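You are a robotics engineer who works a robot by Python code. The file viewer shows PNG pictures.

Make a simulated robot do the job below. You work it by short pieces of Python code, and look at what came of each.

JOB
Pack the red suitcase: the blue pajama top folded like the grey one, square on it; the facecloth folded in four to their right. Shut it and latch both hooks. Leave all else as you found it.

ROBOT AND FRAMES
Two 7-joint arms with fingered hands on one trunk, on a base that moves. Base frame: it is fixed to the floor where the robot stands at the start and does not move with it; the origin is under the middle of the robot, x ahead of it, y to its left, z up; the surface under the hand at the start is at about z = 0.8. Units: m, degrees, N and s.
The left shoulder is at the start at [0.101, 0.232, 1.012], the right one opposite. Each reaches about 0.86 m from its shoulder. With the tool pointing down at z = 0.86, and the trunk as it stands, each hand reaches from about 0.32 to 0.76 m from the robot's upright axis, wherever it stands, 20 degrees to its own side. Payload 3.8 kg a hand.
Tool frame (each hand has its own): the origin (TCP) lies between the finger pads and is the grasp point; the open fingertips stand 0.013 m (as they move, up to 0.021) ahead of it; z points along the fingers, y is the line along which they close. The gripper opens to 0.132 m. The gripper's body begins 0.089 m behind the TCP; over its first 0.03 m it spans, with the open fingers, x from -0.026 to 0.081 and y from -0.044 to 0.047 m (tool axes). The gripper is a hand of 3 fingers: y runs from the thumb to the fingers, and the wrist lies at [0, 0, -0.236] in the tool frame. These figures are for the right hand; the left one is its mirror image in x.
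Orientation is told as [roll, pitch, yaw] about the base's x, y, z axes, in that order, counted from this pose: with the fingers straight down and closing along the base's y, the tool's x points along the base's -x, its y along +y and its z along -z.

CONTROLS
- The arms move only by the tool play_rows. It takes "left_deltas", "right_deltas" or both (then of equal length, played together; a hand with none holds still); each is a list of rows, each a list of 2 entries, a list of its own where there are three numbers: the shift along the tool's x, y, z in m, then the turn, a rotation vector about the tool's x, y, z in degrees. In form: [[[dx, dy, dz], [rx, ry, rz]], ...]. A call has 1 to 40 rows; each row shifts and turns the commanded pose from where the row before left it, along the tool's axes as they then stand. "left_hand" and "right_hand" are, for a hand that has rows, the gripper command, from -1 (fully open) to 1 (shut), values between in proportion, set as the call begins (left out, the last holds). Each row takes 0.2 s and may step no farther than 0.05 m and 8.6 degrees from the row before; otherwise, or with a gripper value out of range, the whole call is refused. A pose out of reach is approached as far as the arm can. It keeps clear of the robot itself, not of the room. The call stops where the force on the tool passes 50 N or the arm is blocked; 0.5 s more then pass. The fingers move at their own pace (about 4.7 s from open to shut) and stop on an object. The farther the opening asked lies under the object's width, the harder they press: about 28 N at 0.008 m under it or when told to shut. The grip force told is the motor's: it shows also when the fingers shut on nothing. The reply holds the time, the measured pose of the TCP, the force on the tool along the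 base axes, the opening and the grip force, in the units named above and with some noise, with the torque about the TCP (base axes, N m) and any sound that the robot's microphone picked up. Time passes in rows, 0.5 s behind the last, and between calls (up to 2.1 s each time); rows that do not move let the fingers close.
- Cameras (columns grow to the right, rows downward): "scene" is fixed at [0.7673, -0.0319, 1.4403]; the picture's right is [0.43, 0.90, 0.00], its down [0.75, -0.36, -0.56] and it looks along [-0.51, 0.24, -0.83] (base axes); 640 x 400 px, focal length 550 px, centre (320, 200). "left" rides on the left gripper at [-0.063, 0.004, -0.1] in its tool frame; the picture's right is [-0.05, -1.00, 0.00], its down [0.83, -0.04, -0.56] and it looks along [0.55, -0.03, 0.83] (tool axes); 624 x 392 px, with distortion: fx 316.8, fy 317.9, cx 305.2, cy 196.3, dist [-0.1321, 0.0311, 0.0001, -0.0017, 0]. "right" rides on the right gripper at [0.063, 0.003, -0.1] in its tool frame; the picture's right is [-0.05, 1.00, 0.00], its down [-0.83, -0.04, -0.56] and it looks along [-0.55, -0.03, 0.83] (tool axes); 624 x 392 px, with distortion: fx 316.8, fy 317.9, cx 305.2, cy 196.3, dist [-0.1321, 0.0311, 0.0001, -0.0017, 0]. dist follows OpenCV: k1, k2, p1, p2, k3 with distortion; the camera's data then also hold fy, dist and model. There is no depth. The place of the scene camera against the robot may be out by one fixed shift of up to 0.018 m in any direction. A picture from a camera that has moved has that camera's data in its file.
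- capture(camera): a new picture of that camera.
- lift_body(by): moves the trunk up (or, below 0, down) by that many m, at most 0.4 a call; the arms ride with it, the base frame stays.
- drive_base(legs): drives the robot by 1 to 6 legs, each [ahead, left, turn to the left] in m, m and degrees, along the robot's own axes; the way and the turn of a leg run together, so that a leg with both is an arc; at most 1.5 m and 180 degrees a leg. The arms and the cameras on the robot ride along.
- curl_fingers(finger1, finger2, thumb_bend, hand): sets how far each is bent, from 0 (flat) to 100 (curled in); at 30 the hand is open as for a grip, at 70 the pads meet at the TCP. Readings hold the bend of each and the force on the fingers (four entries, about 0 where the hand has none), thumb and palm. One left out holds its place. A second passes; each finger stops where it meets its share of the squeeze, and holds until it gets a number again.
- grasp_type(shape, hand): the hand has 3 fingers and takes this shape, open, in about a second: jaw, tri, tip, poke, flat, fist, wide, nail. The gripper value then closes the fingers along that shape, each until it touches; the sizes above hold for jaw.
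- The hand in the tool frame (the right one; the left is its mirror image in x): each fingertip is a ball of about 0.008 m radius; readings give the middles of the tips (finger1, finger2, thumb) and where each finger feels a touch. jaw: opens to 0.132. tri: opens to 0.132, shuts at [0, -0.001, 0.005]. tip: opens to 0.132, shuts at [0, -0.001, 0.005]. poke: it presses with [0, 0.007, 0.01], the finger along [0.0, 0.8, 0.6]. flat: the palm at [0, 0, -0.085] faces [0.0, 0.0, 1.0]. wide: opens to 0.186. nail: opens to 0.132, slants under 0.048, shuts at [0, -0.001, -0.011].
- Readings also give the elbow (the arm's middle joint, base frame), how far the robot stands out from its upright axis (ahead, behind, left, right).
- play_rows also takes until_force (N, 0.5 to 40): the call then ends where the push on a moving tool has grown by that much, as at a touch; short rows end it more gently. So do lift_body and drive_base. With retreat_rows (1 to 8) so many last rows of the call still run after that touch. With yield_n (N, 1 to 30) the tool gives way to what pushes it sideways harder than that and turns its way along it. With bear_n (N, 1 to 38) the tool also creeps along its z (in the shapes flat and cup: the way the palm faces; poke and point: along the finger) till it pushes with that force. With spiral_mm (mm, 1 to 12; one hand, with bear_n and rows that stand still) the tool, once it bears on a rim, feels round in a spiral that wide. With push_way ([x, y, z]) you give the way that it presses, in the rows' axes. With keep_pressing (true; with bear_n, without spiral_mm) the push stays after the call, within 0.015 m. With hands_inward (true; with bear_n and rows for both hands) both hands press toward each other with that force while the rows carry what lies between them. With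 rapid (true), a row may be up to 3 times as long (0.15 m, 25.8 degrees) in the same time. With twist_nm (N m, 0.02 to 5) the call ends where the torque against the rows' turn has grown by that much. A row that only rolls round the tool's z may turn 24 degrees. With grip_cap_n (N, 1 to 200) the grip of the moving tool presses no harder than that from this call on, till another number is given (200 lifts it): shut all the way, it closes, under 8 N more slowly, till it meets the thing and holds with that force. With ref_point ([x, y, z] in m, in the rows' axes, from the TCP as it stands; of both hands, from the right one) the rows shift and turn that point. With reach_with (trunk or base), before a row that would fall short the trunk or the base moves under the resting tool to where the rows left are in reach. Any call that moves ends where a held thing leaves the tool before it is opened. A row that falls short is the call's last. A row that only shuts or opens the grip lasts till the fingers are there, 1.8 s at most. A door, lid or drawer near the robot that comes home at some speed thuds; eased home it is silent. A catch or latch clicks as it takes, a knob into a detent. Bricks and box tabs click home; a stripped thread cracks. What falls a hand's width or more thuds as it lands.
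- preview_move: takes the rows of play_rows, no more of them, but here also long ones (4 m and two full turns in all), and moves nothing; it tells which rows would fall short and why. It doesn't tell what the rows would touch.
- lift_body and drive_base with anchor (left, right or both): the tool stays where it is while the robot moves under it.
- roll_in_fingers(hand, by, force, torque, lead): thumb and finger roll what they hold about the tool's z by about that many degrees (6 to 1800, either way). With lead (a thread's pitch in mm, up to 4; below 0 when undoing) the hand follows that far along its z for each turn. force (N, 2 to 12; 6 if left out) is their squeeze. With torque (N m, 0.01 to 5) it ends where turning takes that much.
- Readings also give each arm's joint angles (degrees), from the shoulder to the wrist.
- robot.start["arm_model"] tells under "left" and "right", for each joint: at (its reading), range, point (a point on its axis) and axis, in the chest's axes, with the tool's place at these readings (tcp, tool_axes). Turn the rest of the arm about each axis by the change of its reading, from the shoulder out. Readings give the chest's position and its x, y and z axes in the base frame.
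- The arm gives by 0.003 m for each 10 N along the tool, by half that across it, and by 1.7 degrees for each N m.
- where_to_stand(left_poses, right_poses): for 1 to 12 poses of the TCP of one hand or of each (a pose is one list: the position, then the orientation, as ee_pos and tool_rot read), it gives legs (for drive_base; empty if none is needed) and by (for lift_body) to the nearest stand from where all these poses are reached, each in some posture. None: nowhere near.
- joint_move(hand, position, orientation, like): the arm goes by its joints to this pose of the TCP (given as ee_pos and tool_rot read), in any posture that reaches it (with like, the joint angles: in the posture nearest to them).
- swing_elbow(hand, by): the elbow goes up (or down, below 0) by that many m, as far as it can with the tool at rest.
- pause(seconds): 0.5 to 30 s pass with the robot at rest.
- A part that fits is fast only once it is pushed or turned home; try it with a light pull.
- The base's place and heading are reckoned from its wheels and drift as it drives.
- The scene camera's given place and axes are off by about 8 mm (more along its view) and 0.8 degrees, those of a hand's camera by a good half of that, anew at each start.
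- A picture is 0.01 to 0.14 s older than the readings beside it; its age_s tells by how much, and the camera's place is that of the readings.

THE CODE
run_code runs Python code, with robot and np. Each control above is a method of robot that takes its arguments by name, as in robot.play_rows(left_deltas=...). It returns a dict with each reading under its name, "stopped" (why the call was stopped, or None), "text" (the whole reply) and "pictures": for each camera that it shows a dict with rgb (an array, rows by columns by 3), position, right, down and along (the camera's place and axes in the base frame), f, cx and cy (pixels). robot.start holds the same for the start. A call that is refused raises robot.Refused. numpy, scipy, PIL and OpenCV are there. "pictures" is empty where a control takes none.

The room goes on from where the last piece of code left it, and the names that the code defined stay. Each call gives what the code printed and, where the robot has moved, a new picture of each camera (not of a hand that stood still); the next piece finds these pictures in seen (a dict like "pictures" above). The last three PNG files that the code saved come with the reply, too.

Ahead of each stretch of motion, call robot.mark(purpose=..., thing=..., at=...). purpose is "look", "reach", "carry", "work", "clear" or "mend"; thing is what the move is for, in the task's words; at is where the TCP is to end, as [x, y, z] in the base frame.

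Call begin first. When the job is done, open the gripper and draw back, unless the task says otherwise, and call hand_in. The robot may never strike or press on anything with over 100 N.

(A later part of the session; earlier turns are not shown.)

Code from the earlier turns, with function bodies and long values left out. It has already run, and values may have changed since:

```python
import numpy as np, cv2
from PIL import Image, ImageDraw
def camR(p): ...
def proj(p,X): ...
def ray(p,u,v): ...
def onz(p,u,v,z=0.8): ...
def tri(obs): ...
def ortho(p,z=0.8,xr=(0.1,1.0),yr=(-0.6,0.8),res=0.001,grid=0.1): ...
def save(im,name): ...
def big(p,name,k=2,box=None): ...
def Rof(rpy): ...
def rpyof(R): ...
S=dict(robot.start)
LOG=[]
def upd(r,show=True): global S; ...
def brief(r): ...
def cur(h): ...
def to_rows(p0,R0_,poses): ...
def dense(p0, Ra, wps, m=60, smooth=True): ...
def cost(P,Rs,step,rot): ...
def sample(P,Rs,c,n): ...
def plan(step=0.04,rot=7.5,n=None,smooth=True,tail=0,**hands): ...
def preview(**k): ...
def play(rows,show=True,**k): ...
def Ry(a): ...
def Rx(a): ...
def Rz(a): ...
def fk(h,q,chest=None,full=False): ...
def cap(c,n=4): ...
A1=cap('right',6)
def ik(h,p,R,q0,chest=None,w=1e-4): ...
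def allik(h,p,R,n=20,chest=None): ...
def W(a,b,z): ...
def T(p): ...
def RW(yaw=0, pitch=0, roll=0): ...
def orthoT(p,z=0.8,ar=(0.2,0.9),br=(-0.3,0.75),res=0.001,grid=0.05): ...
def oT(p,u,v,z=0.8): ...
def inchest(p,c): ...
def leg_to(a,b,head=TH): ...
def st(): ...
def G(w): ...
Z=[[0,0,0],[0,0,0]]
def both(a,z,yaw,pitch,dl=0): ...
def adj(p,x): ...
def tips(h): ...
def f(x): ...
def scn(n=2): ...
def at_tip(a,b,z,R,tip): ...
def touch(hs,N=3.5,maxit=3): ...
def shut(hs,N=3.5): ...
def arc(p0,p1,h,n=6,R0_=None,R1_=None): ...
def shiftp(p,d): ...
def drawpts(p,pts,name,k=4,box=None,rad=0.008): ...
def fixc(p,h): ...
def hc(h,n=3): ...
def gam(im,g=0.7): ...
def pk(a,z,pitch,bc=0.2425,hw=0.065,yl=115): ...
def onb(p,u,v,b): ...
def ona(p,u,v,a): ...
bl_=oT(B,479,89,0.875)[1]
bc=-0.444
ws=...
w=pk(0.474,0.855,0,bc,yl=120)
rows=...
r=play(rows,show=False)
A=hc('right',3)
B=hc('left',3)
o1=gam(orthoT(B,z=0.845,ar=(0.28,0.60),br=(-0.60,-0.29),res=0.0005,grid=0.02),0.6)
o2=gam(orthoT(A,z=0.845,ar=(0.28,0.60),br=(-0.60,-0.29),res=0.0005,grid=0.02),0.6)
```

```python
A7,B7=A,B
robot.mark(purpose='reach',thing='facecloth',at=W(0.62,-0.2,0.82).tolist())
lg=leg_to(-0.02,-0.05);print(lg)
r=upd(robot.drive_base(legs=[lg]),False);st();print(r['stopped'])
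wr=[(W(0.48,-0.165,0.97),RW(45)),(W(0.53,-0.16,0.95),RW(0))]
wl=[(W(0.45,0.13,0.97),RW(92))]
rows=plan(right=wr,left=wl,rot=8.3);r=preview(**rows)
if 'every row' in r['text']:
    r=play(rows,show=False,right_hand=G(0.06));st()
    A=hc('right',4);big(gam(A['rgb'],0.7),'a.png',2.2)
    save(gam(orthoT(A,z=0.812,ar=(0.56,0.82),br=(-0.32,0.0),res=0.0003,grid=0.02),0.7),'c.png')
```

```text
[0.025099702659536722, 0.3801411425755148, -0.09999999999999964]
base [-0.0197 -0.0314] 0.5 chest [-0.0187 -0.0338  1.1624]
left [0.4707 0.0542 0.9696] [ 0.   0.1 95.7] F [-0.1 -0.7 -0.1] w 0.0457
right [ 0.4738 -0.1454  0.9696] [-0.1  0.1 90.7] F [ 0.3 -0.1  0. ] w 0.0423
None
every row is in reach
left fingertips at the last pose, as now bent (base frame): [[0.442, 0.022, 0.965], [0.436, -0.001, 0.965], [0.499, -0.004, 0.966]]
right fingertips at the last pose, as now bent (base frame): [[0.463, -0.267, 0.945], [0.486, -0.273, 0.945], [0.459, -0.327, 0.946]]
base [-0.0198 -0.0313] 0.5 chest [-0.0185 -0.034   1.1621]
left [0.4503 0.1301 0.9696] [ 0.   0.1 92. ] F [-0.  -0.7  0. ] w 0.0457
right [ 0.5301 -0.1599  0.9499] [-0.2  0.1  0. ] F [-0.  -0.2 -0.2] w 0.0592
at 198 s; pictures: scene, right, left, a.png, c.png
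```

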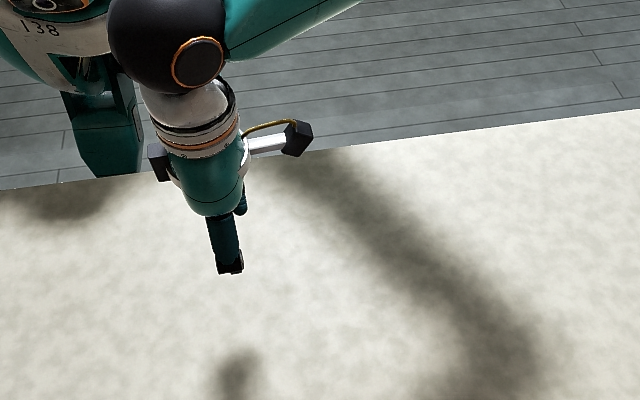

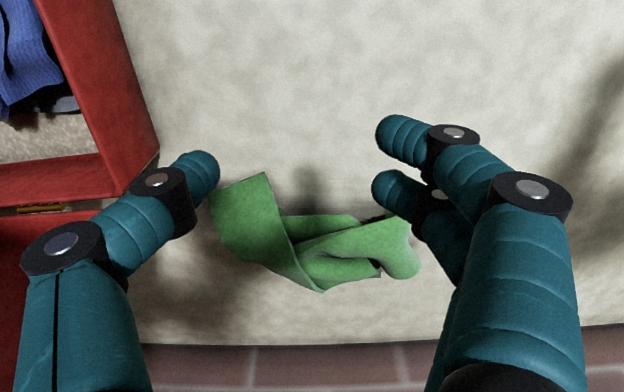

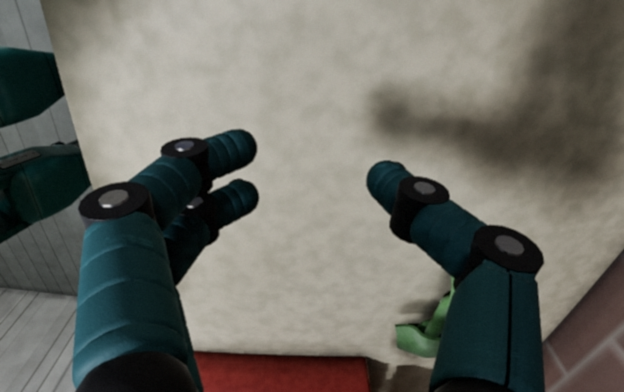

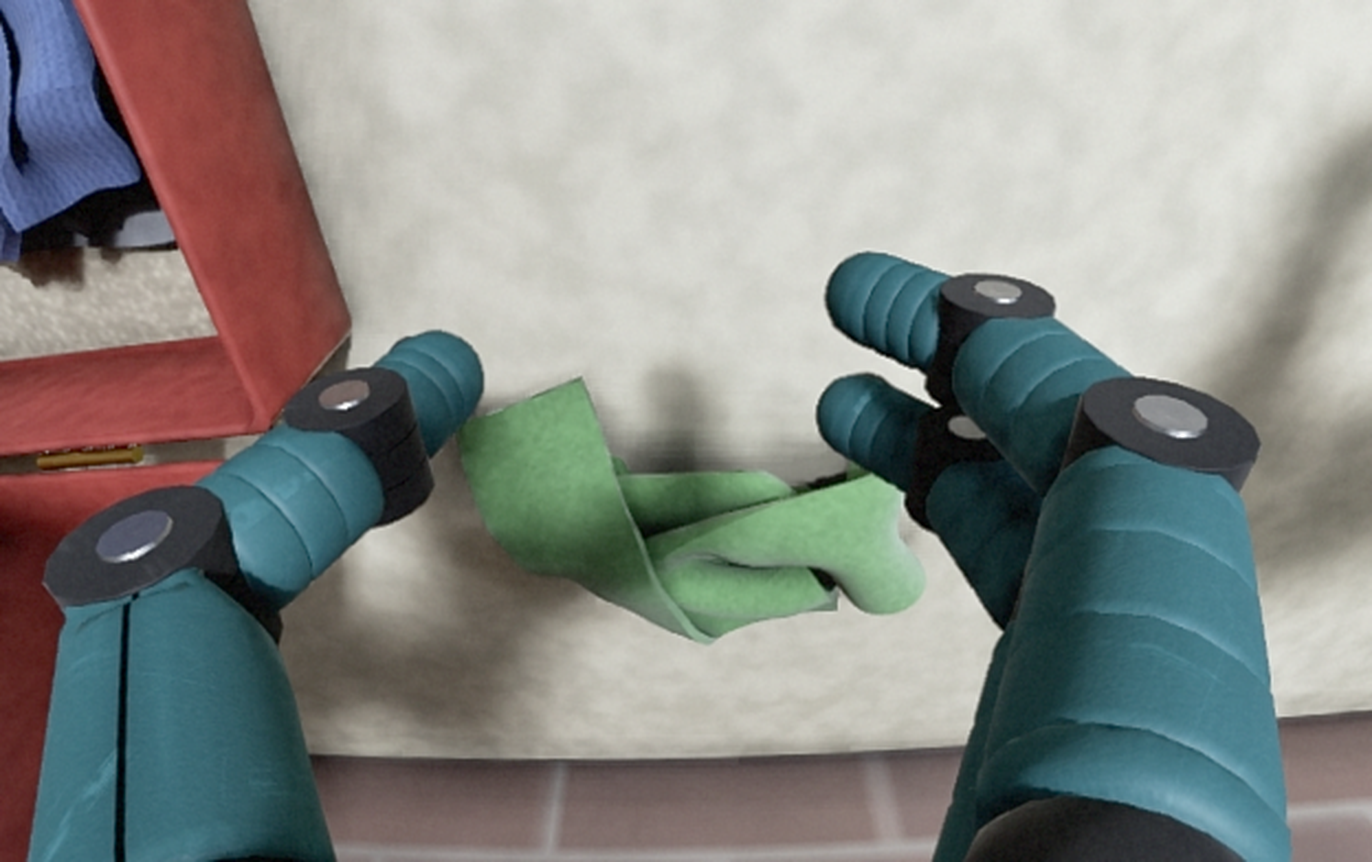

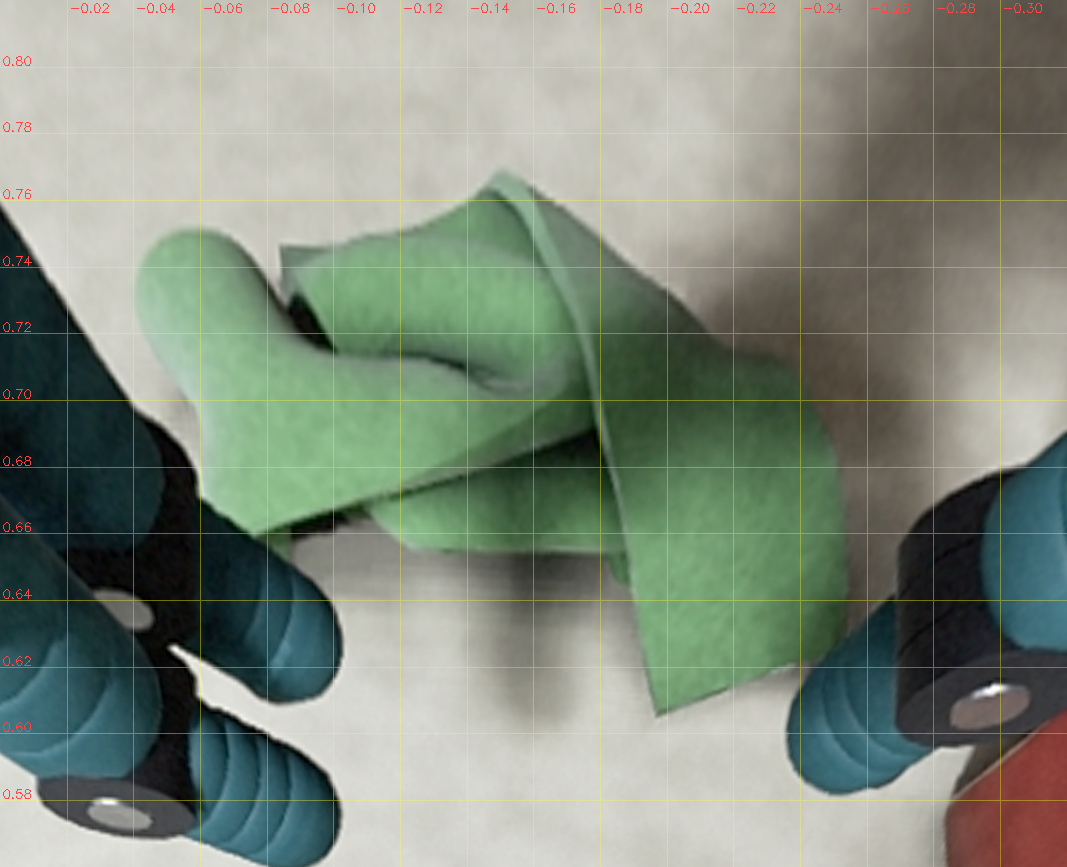

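```python
B=hc('left',2)
X,e=tri([(A,264,171),(B,395,325)]);print(T(X),e,oT(A,264,171,0.804))
c1=oT(A,264,171,0.804)[:2];dg=np.array([np.cos(np.radians(-29)),np.sin(np.radians(-29))])
g=c1+dg*(0.007+0.022);print(g)
wr=[(W(0.58,-0.19,0.92),RW(-70)),(W(g[0],g[1],0.865),RW(-119)),(W(g[0],g[1],0.8165),RW(-119))]
rows=plan(right=wr,step=0.02,rot=8.3,smooth=6);r=preview(**rows)
if 'every row' in r['text']:
    r=play(rows,show=False,right_hand=G(0.028));print(r['stopped']);touch(['right']);st()
```

```text
[ 0.6077 -0.198   0.8054] [0.0009931392551138637, 0.0009931392551141038] [ 0.6096 -0.1982  0.804 ]
[ 0.635  -0.2123]
every row is in reach
right fingertips at the last pose, as now bent (base frame): [[0.59, -0.395, 0.812], [0.573, -0.412, 0.812], [0.526, -0.349, 0.813]]
None
base [-0.0198 -0.0313] 0.5 chest [-0.02   -0.0338  1.1626]
left [0.4492 0.1299 0.9696] [ 0.   0.1 92. ] F [-0.1 -0.8  0.6] w 0.0457
right [ 0.6363 -0.2126  0.821 ] [   0.3    0.4 -118.9] F [ 0.2 -1.   8.7] w 0.0275
at 202 s; pictures: scene, right
```

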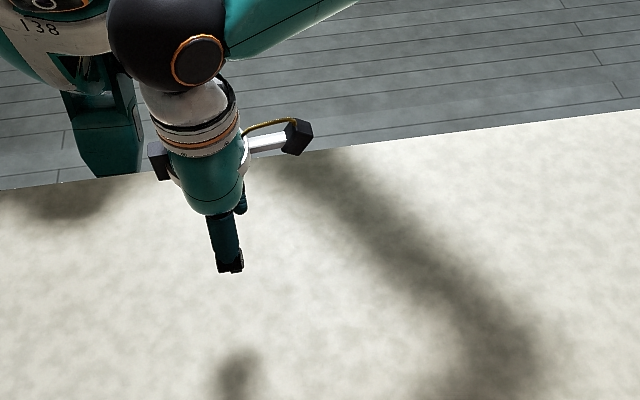

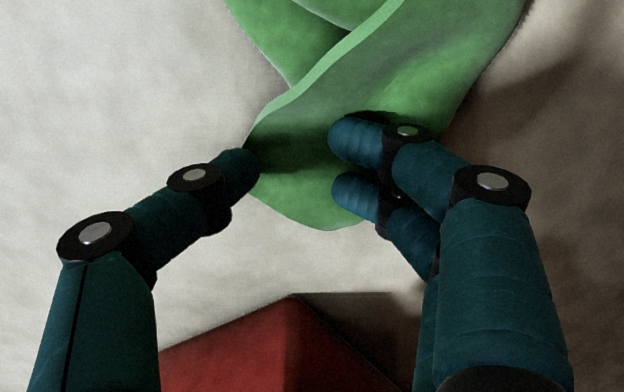

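```python
def cop(h,t0=None):
    F=np.array(S[h+'_contact_force']);M=np.array(S[h+'_wrist_torque']);p,R=cur(h)
    r_=np.cross(F,M)/F.dot(F);return R.T@r_
r=upd(robot.pause(seconds=0.5),False);print(r['right_contact_force'],r['right_wrist_torque'],cop('right'),[T(t) for t in tips('right')])
print([ (l['right_wrist_torque'],l['right_contact_force']) for l in LOG[-4:]])
A=hc('right',3);big(gam(A['rgb'],0.7),'a.png',4,(190,20,500,260))
```

```text
[-1.3, -0.6, 8.9] [-0.04, -0.18, -0.02] [ 0.0106  0.0175 -0.0024] [array([ 0.6599, -0.2122,  0.8175]), array([ 0.6492, -0.2339,  0.8151]), array([ 0.6172, -0.2018,  0.8151])]
[([0.02, 0.04, 0.0], [0.3, -0.2, 0.0]), ([0.03, -0.02, 0.0], [-0.1, -0.2, -0.2]), ([-0.04, -0.17, -0.03], [-0.1, -1.0, 8.7]), ([-0.04, -0.18, -0.02], [-1.3, -0.6, 8.9])]
at 202 s; pictures: scene, a.png
```

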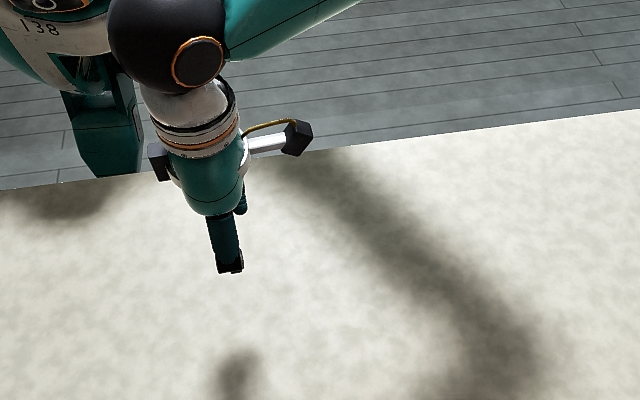

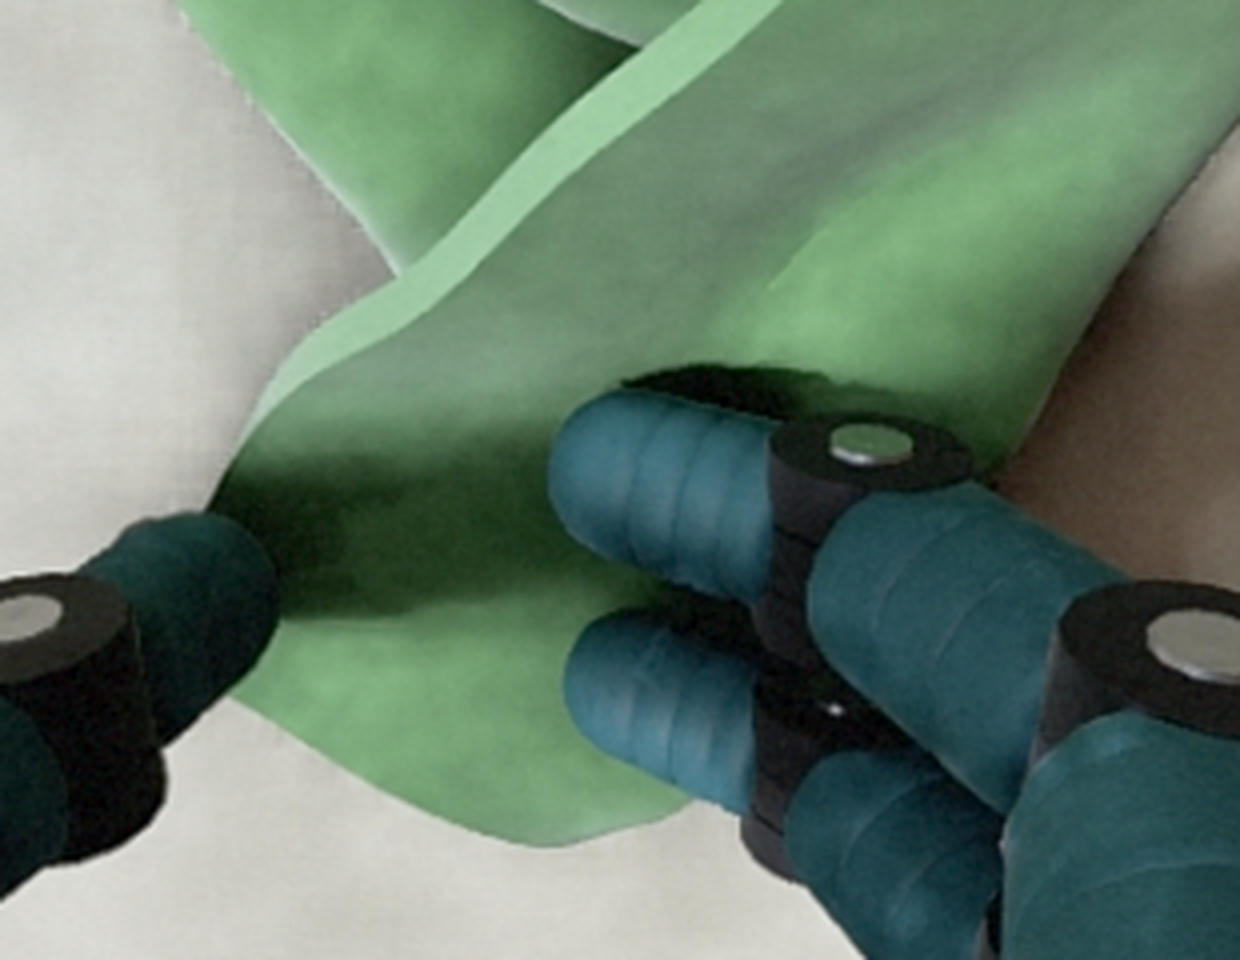

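```python
def tilt_thumb(h,deg,dz=0):
    p,R=cur(h);t=np.array(S[h+'_fingertips']);mid=(t[0]+t[1])/2;pm=p+R@mid;best=None
    for sgn in(1,-1):
        Rn=R@Rx(sgn*deg);th=pm-Rn@mid+Rn@t[2]
        if best is None or th[2]<best[0]: best=(th[2],Rn)
    return (pm-best[1]@mid+np.array([0,0,dz]),best[1])
r=play(plan(right=[tilt_thumb('right',5,0.0015)],n=2),show=False);st();print(cop('right'),[T(t) for t in tips('right')])
r=shut(['right'],5);st();print(r['right_fingertips'],r['right_gripper_force'])
```

```text
base [-0.0198 -0.0313] 0.5 chest [-0.0196 -0.0336  1.1624]
left [0.4494 0.1301 0.9698] [ 0.   0.1 92.1] F [ 0.1 -0.7  0.3] w 0.0457
right [ 0.6357 -0.2112  0.8201] [   5.4    0.6 -119. ] F [-1.7  0.5  7.6] w 0.0272
[ 0.0147  0.0144 -0.0025] [array([ 0.6602, -0.211 ,  0.8165]), array([ 0.6508, -0.2328,  0.8155]), array([ 0.6167, -0.2004,  0.8128])]
base [-0.0198 -0.0313] 0.5 chest [-0.0188 -0.0336  1.1623]
left [0.45 0.13 0.97] [ 0.   0.1 92.1] F [ 0.1 -0.7  0.4] w 0.0457
right [ 0.6353 -0.2125  0.8212] [   5.1    0.4 -119.1] F [ 1.  -0.5  2.4] w 0.0
[[0.0115, -0.0013, 0.0015], [-0.0119, -0.0053, 0.0016], [-0.0002, 0.0053, 0.0003]] 28.6
at 206 s; pictures: scene, right
```

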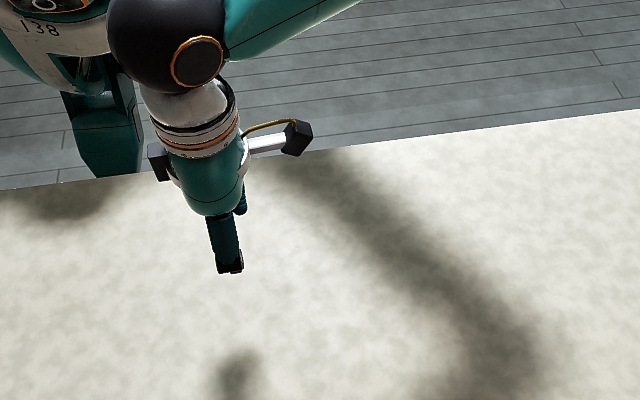

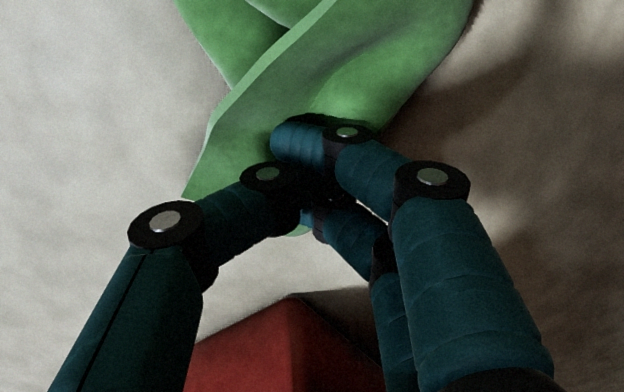

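```python
robot.mark(purpose='mend',thing='corner of the facecloth',at=W(0.615,-0.2,0.815).tolist())
r=play(plan(right=[(W(0.633,-0.211,0.84),RW(-119)),(W(0.618,-0.203,0.85),RW(-119))],step=0.012,smooth=3,tail=5),show=False,right_hand=G(0.028));st();print(r['stopped'])
A=hc('right',3);B=hc('left',2)
save(gam(orthoT(A,z=0.805,ar=(0.56,0.72),br=(-0.28,-0.12),res=0.0002,grid=0.02),0.7),'c.png')
```

```text
base [-0.0198 -0.0313] 0.5 chest [-0.0187 -0.0337  1.1624]
left [0.4501 0.13   0.9698] [ 0.   0.1 92.1] F [-0.1 -0.5  0.1] w 0.0457
right [ 0.618  -0.2029  0.8489] [  -0.1    0.1 -119.2] F [-0.1 -0.1 -0.2] w 0.0277
None
at 208 s; pictures: scene, right, c.png
```

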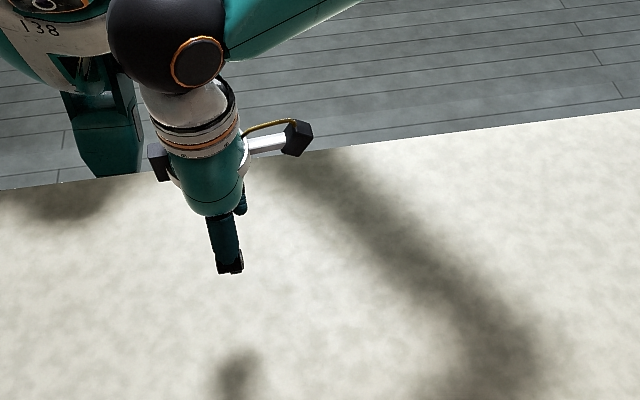

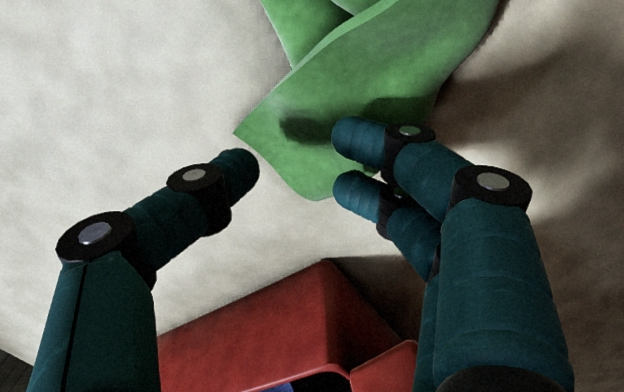

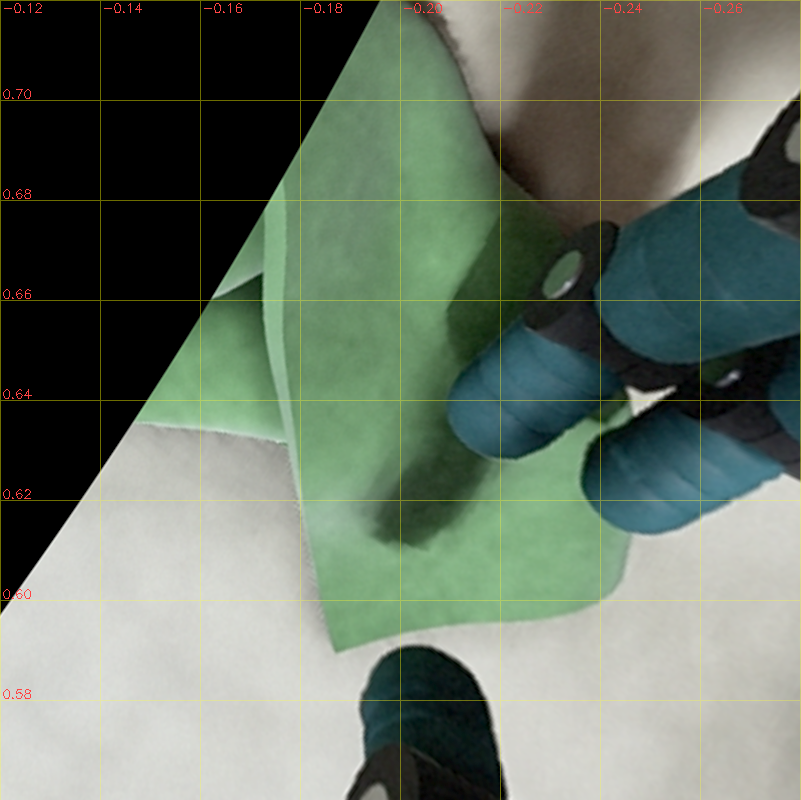

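```python
def Rtilt(yaw,deg):
    R=RW(yaw);c=[R@Rx(s*deg) for s in(1,-1)]
    return min(c,key=lambda Q:(Q@np.array([0,-0.02,0]))[2])
R=Rtilt(-125,8.5);tipT=[0,-0.023,0.004]
wr=[at_tip(0.600,-0.194,0.83,R,tipT),at_tip(0.600,-0.194,0.8125,R,tipT)]
r=play(plan(right=wr,step=0.012,smooth=2),show=False);print(r['stopped']);st()
r=upd(robot.play_rows(right_deltas=[Z]*3,bear_n=7),False);st();print(cop('right'),[T(t) for t in tips('right')])
```

```text
None
base [-0.0198 -0.0313] 0.5 chest [-0.0189 -0.0336  1.1624]
left [0.45   0.1301 0.97  ] [ 0.   0.1 92.1] F [ 0.2 -0.6  0.3] w 0.0457
right [ 0.6181 -0.2059  0.8212] [   8.8   -0.3 -124.9] F [0.1 0.1 1.6] w 0.0277
base [-0.0198 -0.0313] 0.5 chest [-0.0194 -0.0335  1.1624]
left [0.4496 0.1302 0.9695] [ 0.   0.1 92.1] F [ 0.1 -0.5  0. ] w 0.0457
right [ 0.618  -0.206   0.8193] [   8.8   -0.2 -124.8] F [-0.6  0.9  5.7] w 0.0274
[0.0018 0.0036 0.0001] [array([ 0.6426, -0.2086,  0.8182]), array([ 0.6297, -0.2284,  0.8178]), array([ 0.5997, -0.1923,  0.8117])]
at 210 s; pictures: scene, right
```

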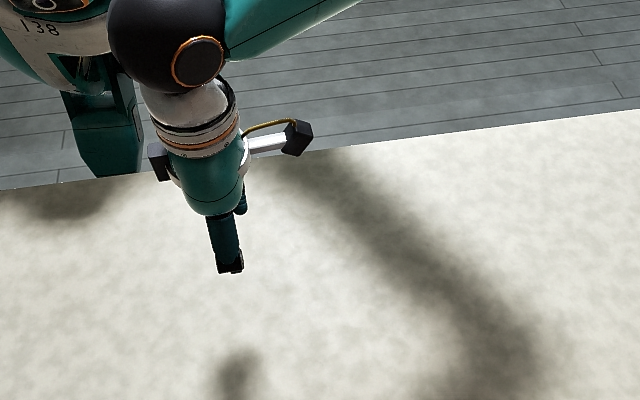

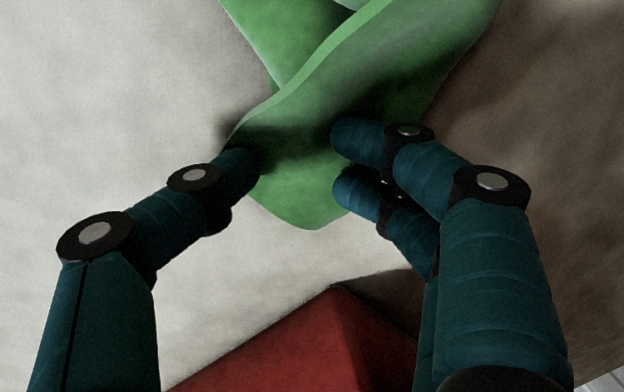

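```python
def shut_down(hs,dz=0.003,n=5,tail=4):
    rows=plan(**{h:[(cur(h)[0]+np.array([0,0,-dz]),cur(h)[1])] for h in hs},n=n,tail=tail)
    return play(rows,show=False,**{h+'_hand':1 for h in hs})
r=shut_down(['right']);st();print(r['right_fingertips'],r['right_gripper_force'])
```

```text
base [-0.0198 -0.0313] 0.5 chest [-0.0193 -0.0336  1.1624]
left [0.4496 0.13   0.9697] [ 0.   0.1 92.1] F [ 0.2 -0.7  0. ] w 0.0457
right [ 0.6187 -0.2078  0.8182] [   9.    -0.3 -124.9] F [ 1.  -1.3  8.5] w 0.0
[[0.0119, 0.0059, 0.0015], [-0.0116, 0.008, 0.0056], [-0.0001, 0.0042, 0.0]] 28.0
at 213 s; pictures: scene, right
```

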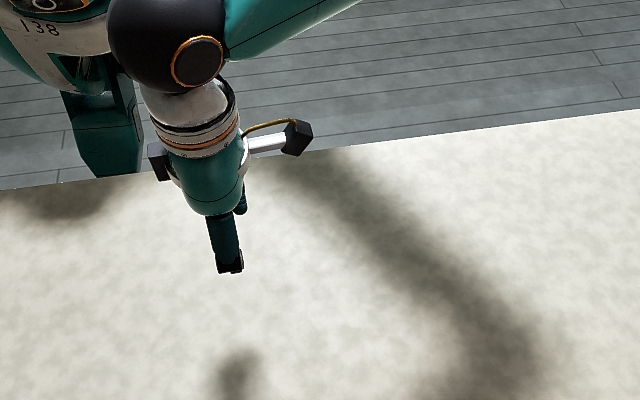

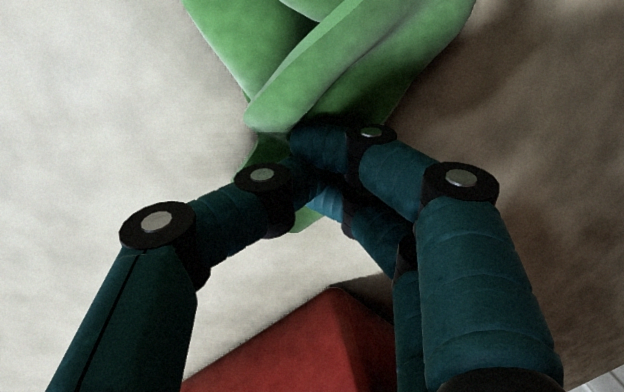

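```python
robot.mark(purpose='work',thing='lift the facecloth by a corner to shake it out',at=W(0.45,-0.08,1.15).tolist())
p,R=cur('right')
r=play(plan(right=[(p+W(-0.008,0.002,0.04),R)],step=0.012),show=False);st();print(r['stopped'],r['right_fingertips'])
```

```text
base [-0.0198 -0.0313] 0.5 chest [-0.0188 -0.0337  1.1624]
left [0.4501 0.13   0.9701] [ 0.   0.1 92.1] F [-0.  -0.9  0.2] w 0.0457
right [ 0.6102 -0.2055  0.8543] [   8.7   -0.3 -124.9] F [-0.1 -0.   0. ] w 0.0
None [[0.0116, 0.0051, 0.0013], [-0.0116, 0.008, 0.0056], [-0.0001, 0.0042, 0.0]]
at 214 s; pictures: scene, right
```

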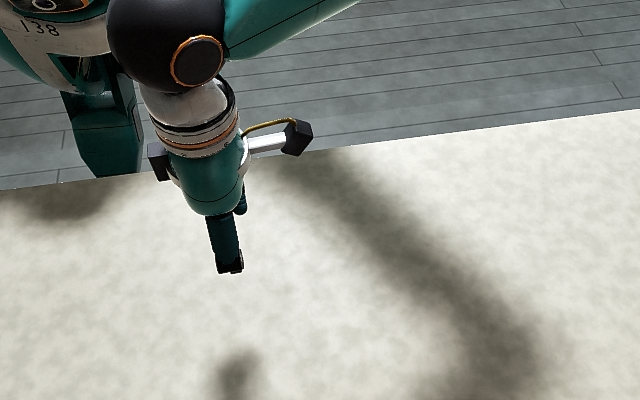

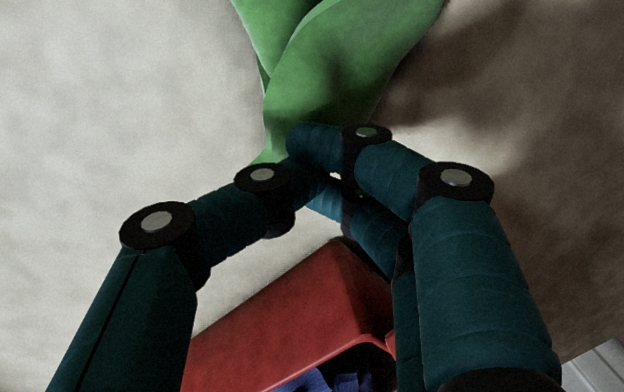

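```python
B=hc('left',4);A=hc('right',3)
big(gam(B['rgb'],0.7),'b.png',7,(340,270,500,392));big(gam(A['rgb'],0.6),'a.png',4,(190,0,480,260))
print(proj(B,cur('right')[0]))
```

```text
[403.3311 359.3619]
at 214 s; pictures: b.png, a.png
```

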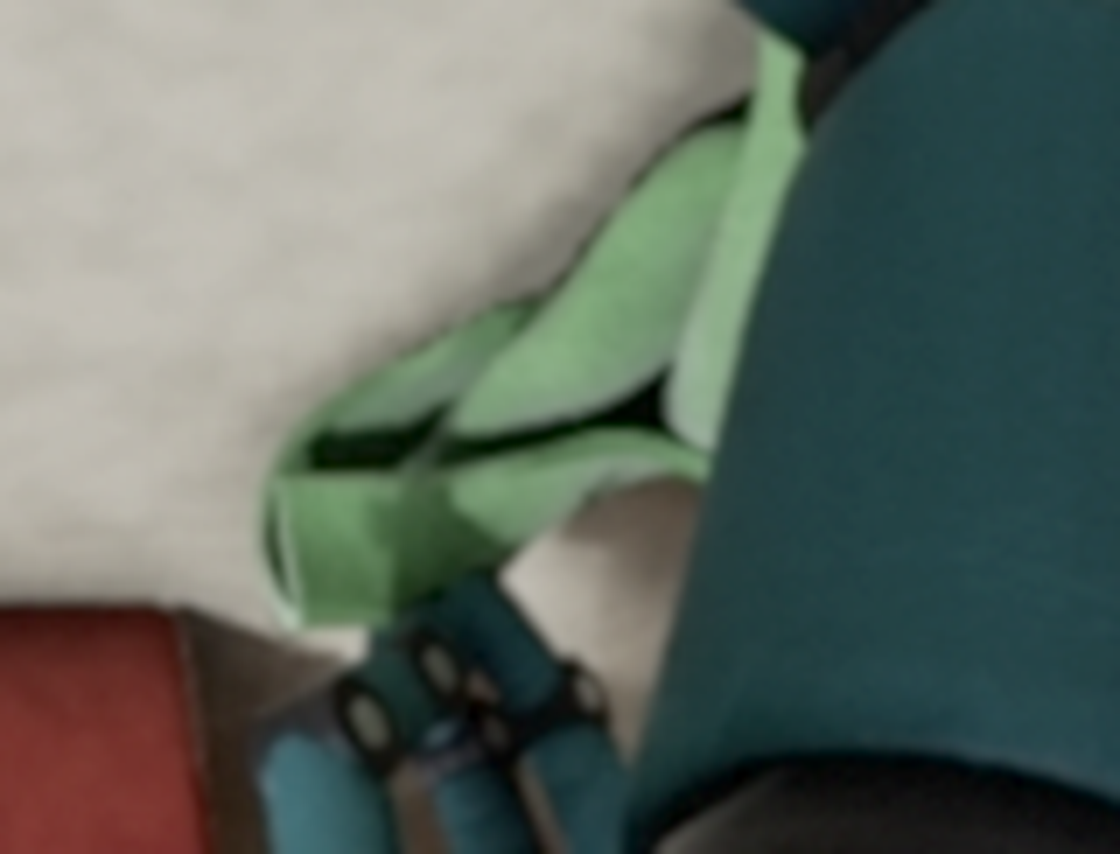

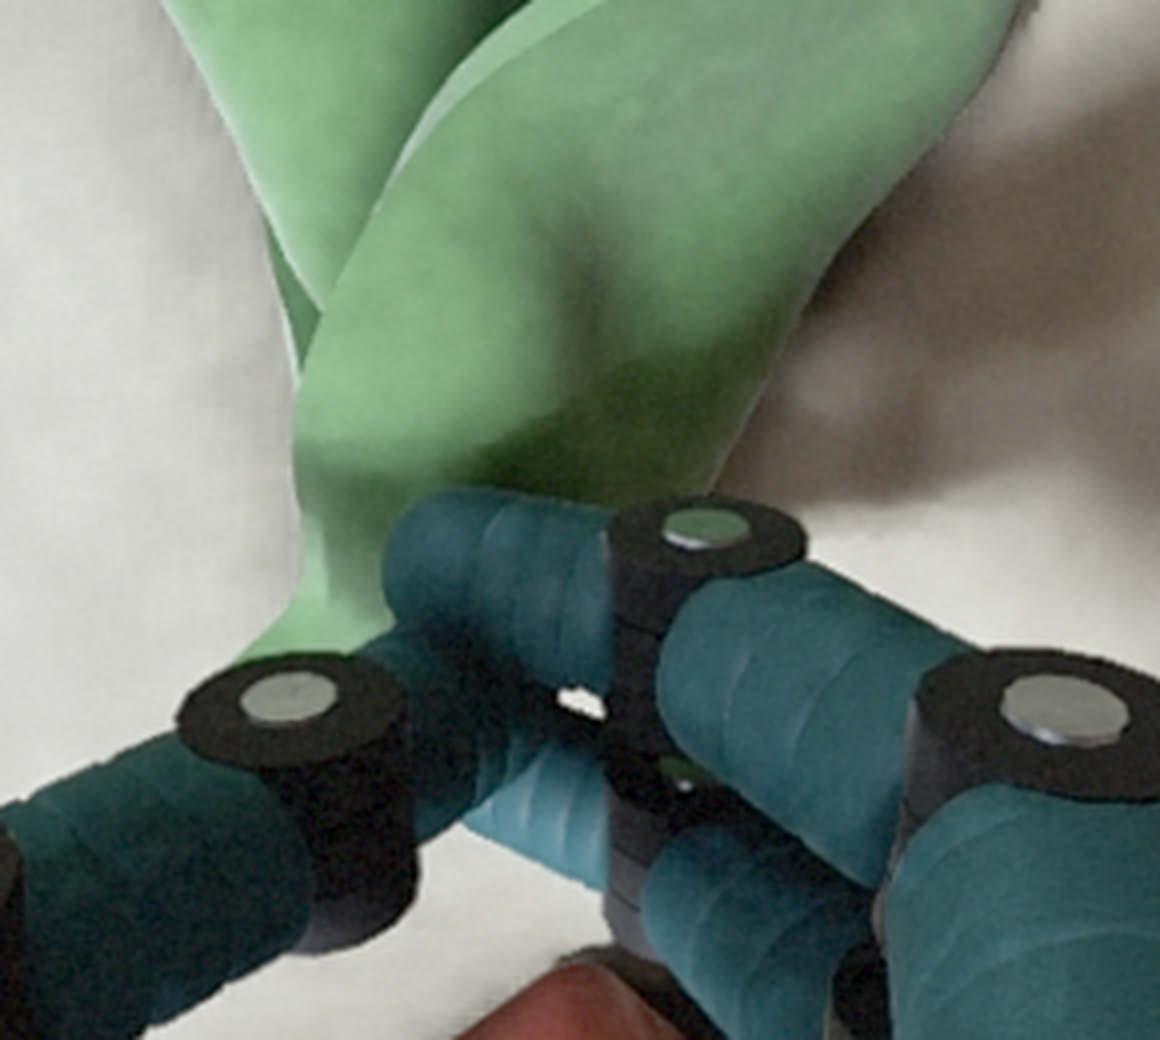

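```python
Rh=Ry(0)@RW(-110,12,0)
wr=[(W(0.595,-0.18,0.93),RW(-122,-3,0)),(W(0.54,-0.12,1.04),RW(-115,6,0)),(W(0.47,-0.07,1.15),RW(-110,15,0))]
wl=[(W(0.46,0.18,0.96),RW(90,0,-40))]
rows=plan(right=wr,left=wl,step=0.02,smooth=15);r=preview(**rows)
if 'every row' in r['text']:
    r=play(rows,show=False);st();print(r['stopped'],r['right_fingertips'])
```

```text
every row is in reach
left fingertips at the last pose, as now bent (base frame): [[0.464, 0.063, 0.948], [0.459, 0.045, 0.964], [0.522, 0.038, 0.957]]
right fingertips at the last pose, as now bent (base frame): [[0.445, -0.188, 1.151], [0.435, -0.21, 1.145], [0.437, -0.197, 1.151]]
base [-0.0198 -0.0313] 0.5 chest [-0.0187 -0.0335  1.1622]
left [0.4598 0.1807 0.9601] [ 0.1 40.1 90.1] F [ 0.  -1.2  0.4] w 0.0457
right [ 0.4697 -0.07    1.1495] [  14.2    5.  -109.3] F [ 0.2  0.1 -0.3] w 0.0
None [[0.0116, 0.0051, 0.0013], [-0.0123, 0.0068, 0.0057], [-0.0001, 0.0042, 0.0]]
at 218 s; pictures: scene, right, left
```

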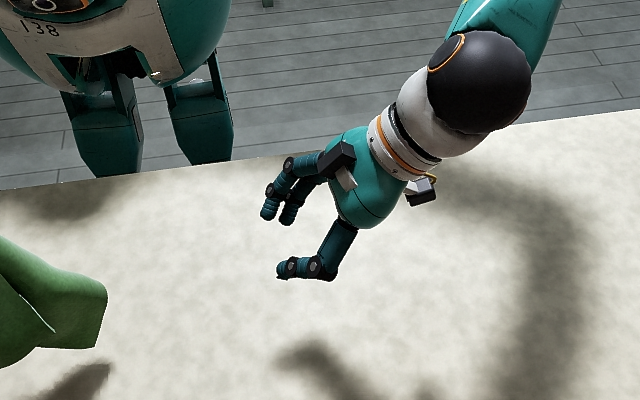

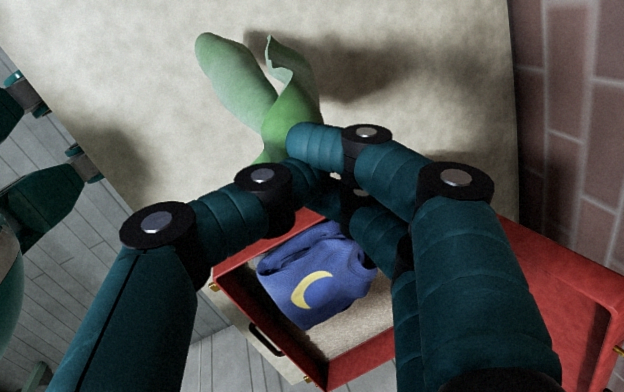

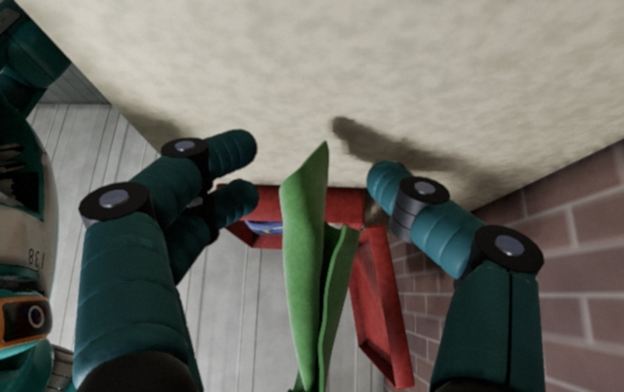

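```python
A=hc('right',1);B=hc('left',1);SC=scn(1)
A=hc('right',4);B=hc('left',4);SC=scn(3)
big(gam(A['rgb'],0.7),'a.png',7,(180,20,340,170))
Image.fromarray(gam(B['rgb'],0.7)[130:392,250:390][::-1,::-1].copy()).resize((140*5,262*5),Image.LANCZOS).save('b.png')
big(gam(SC['rgb'],0.7),'c.png',6,(0,220,140,400))
```

```text
at 223 s; pictures: a.png, b.png, c.png
```

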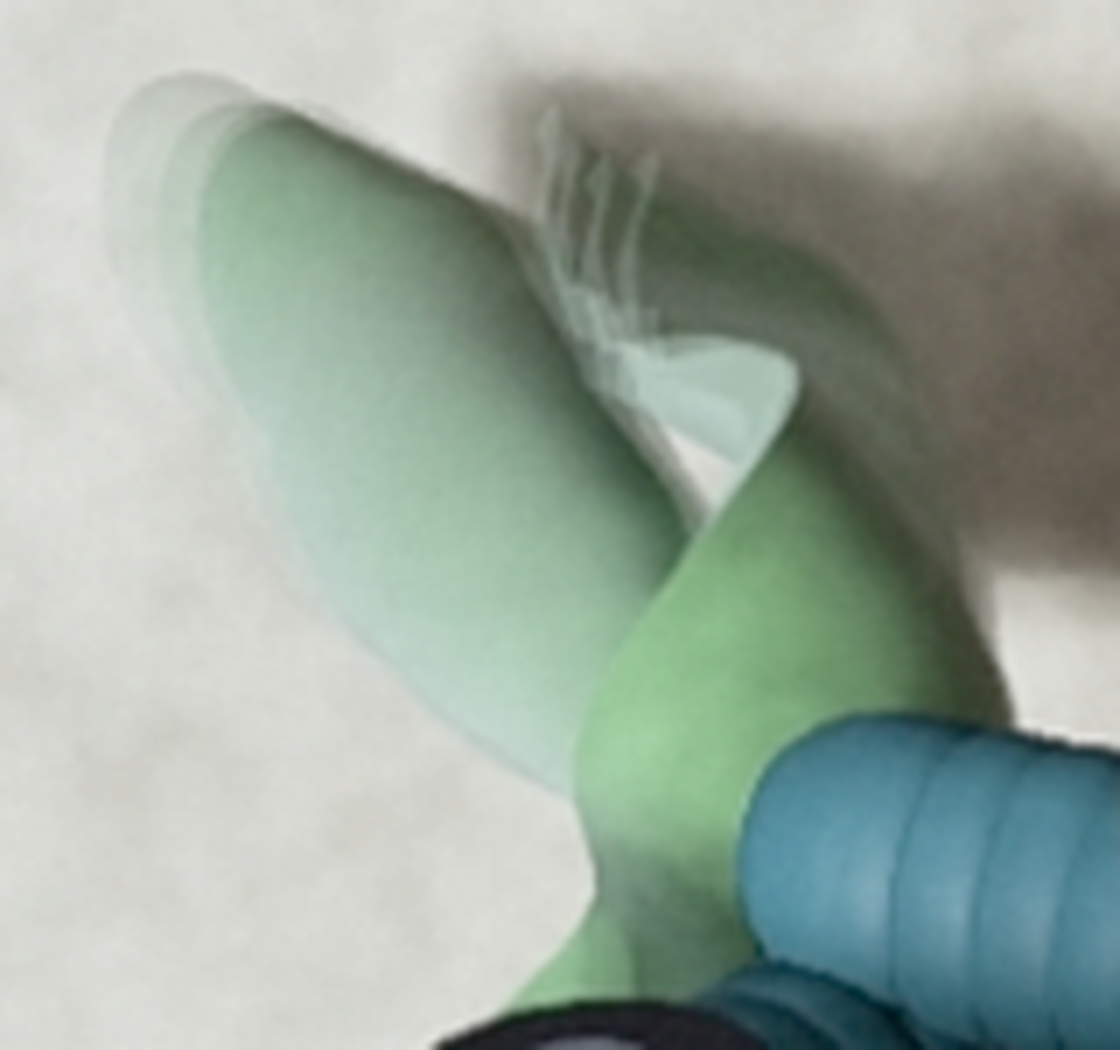

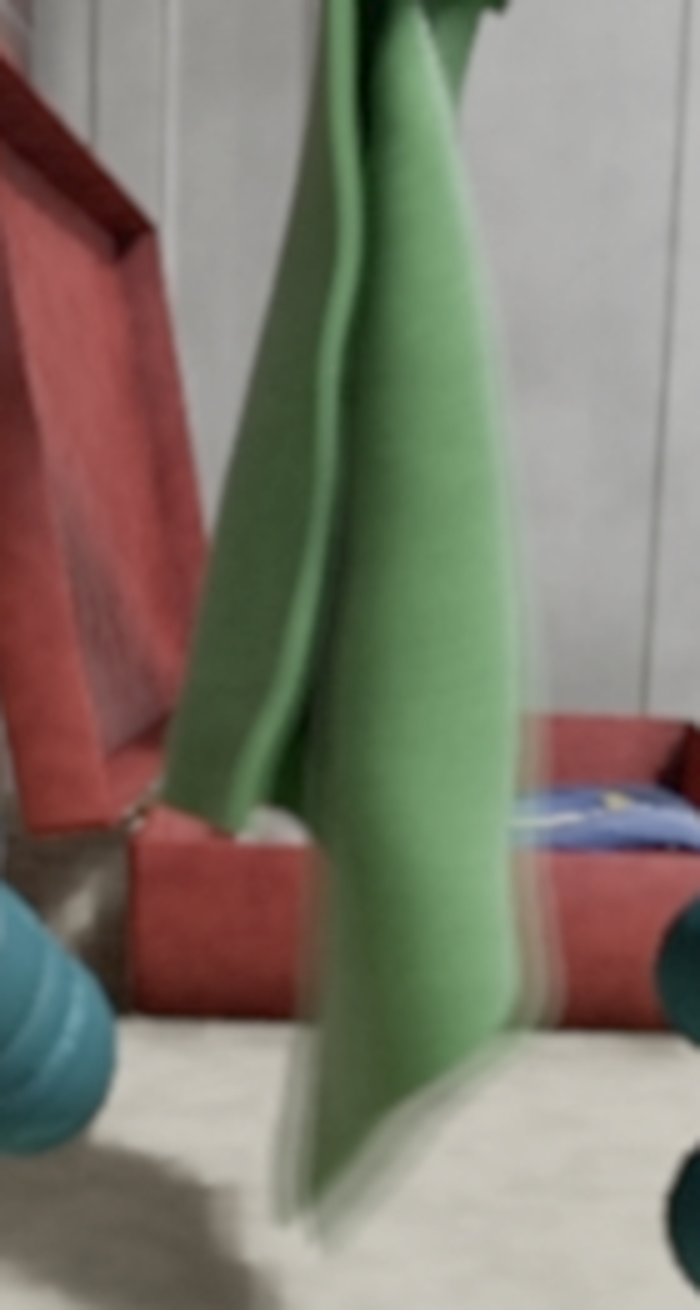

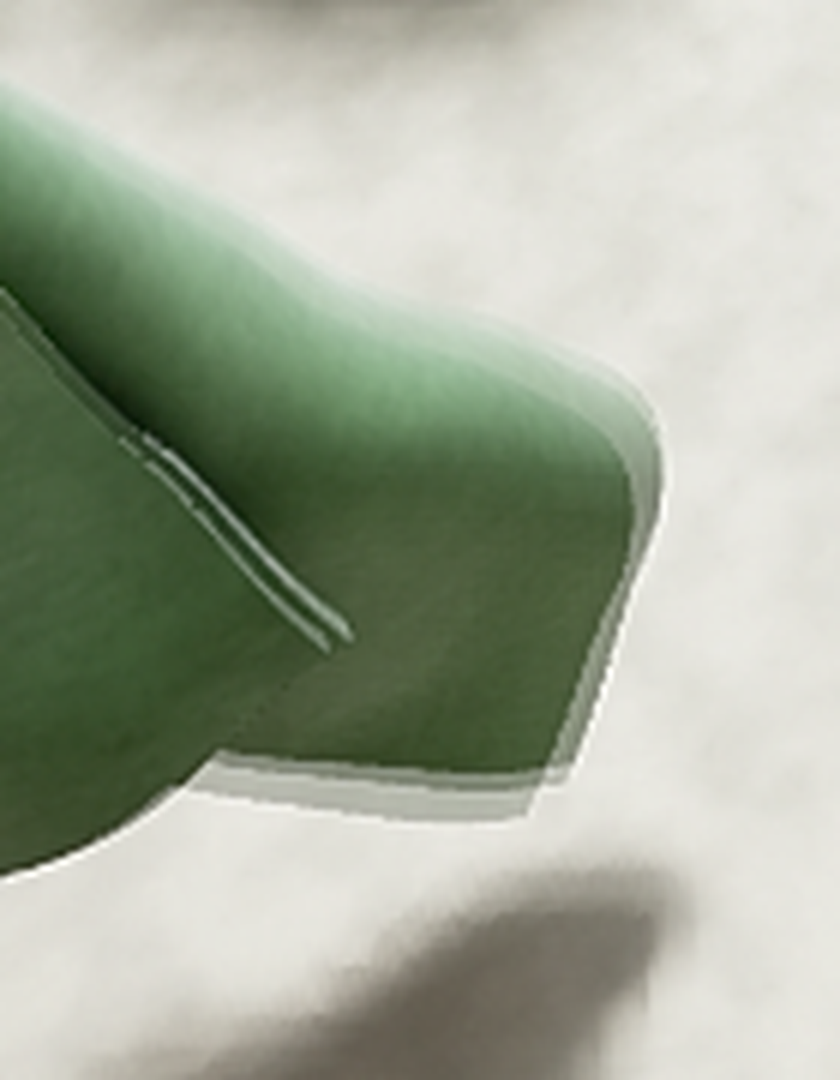

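```python
r=upd(robot.pause(seconds=3),False)
A=hc('right',1);B=hc('left',1);SC=scn(1)
def gridbig(im,name,k,box,step=10):
    im=cv2.resize(gam(im,0.7)[box[1]:box[3],box[0]:box[2]],None,fx=k,fy=k,interpolation=cv2.INTER_CUBIC)
    ov=im.copy()
    for u in range((box[0]//step+1)*step,box[2],step):
        c=int((u-box[0]+0.5)*k);cv2.line(ov,(c,0),(c,im.shape[0]),(255,255,0),1)
    for v in range((box[1]//step+1)*step,box[3],step):
        c=int((v-box[1]+0.5)*k);cv2.line(ov,(0,c),(im.shape[1],c),(255,255,0),1)
    im=cv2.addWeighted(im,0.75,ov,0.25,0)
    for u in range((box[0]//step+1)*step,box[2],step): cv2.putText(im,str(u),(int((u-box[0]+0.5)*k)+2,12),0,0.4,(255,0,0),1)
    for v in range((box[1]//step+1)*step,box[3],step): cv2.putText(im,str(v),(2,int((v-box[1]+0.5)*k)-2),0,0.4,(255,0,0),1)
    save(im,name)
gridbig(A['rgb'],'a.png',6,(180,20,340,150));gridbig(B['rgb'],'b.png',5,(260,130,380,320));gridbig(SC['rgb'],'c.png',5,(0,230,130,390))
```

```text
at 228 s; pictures: scene, a.png, b.png, c.png
```

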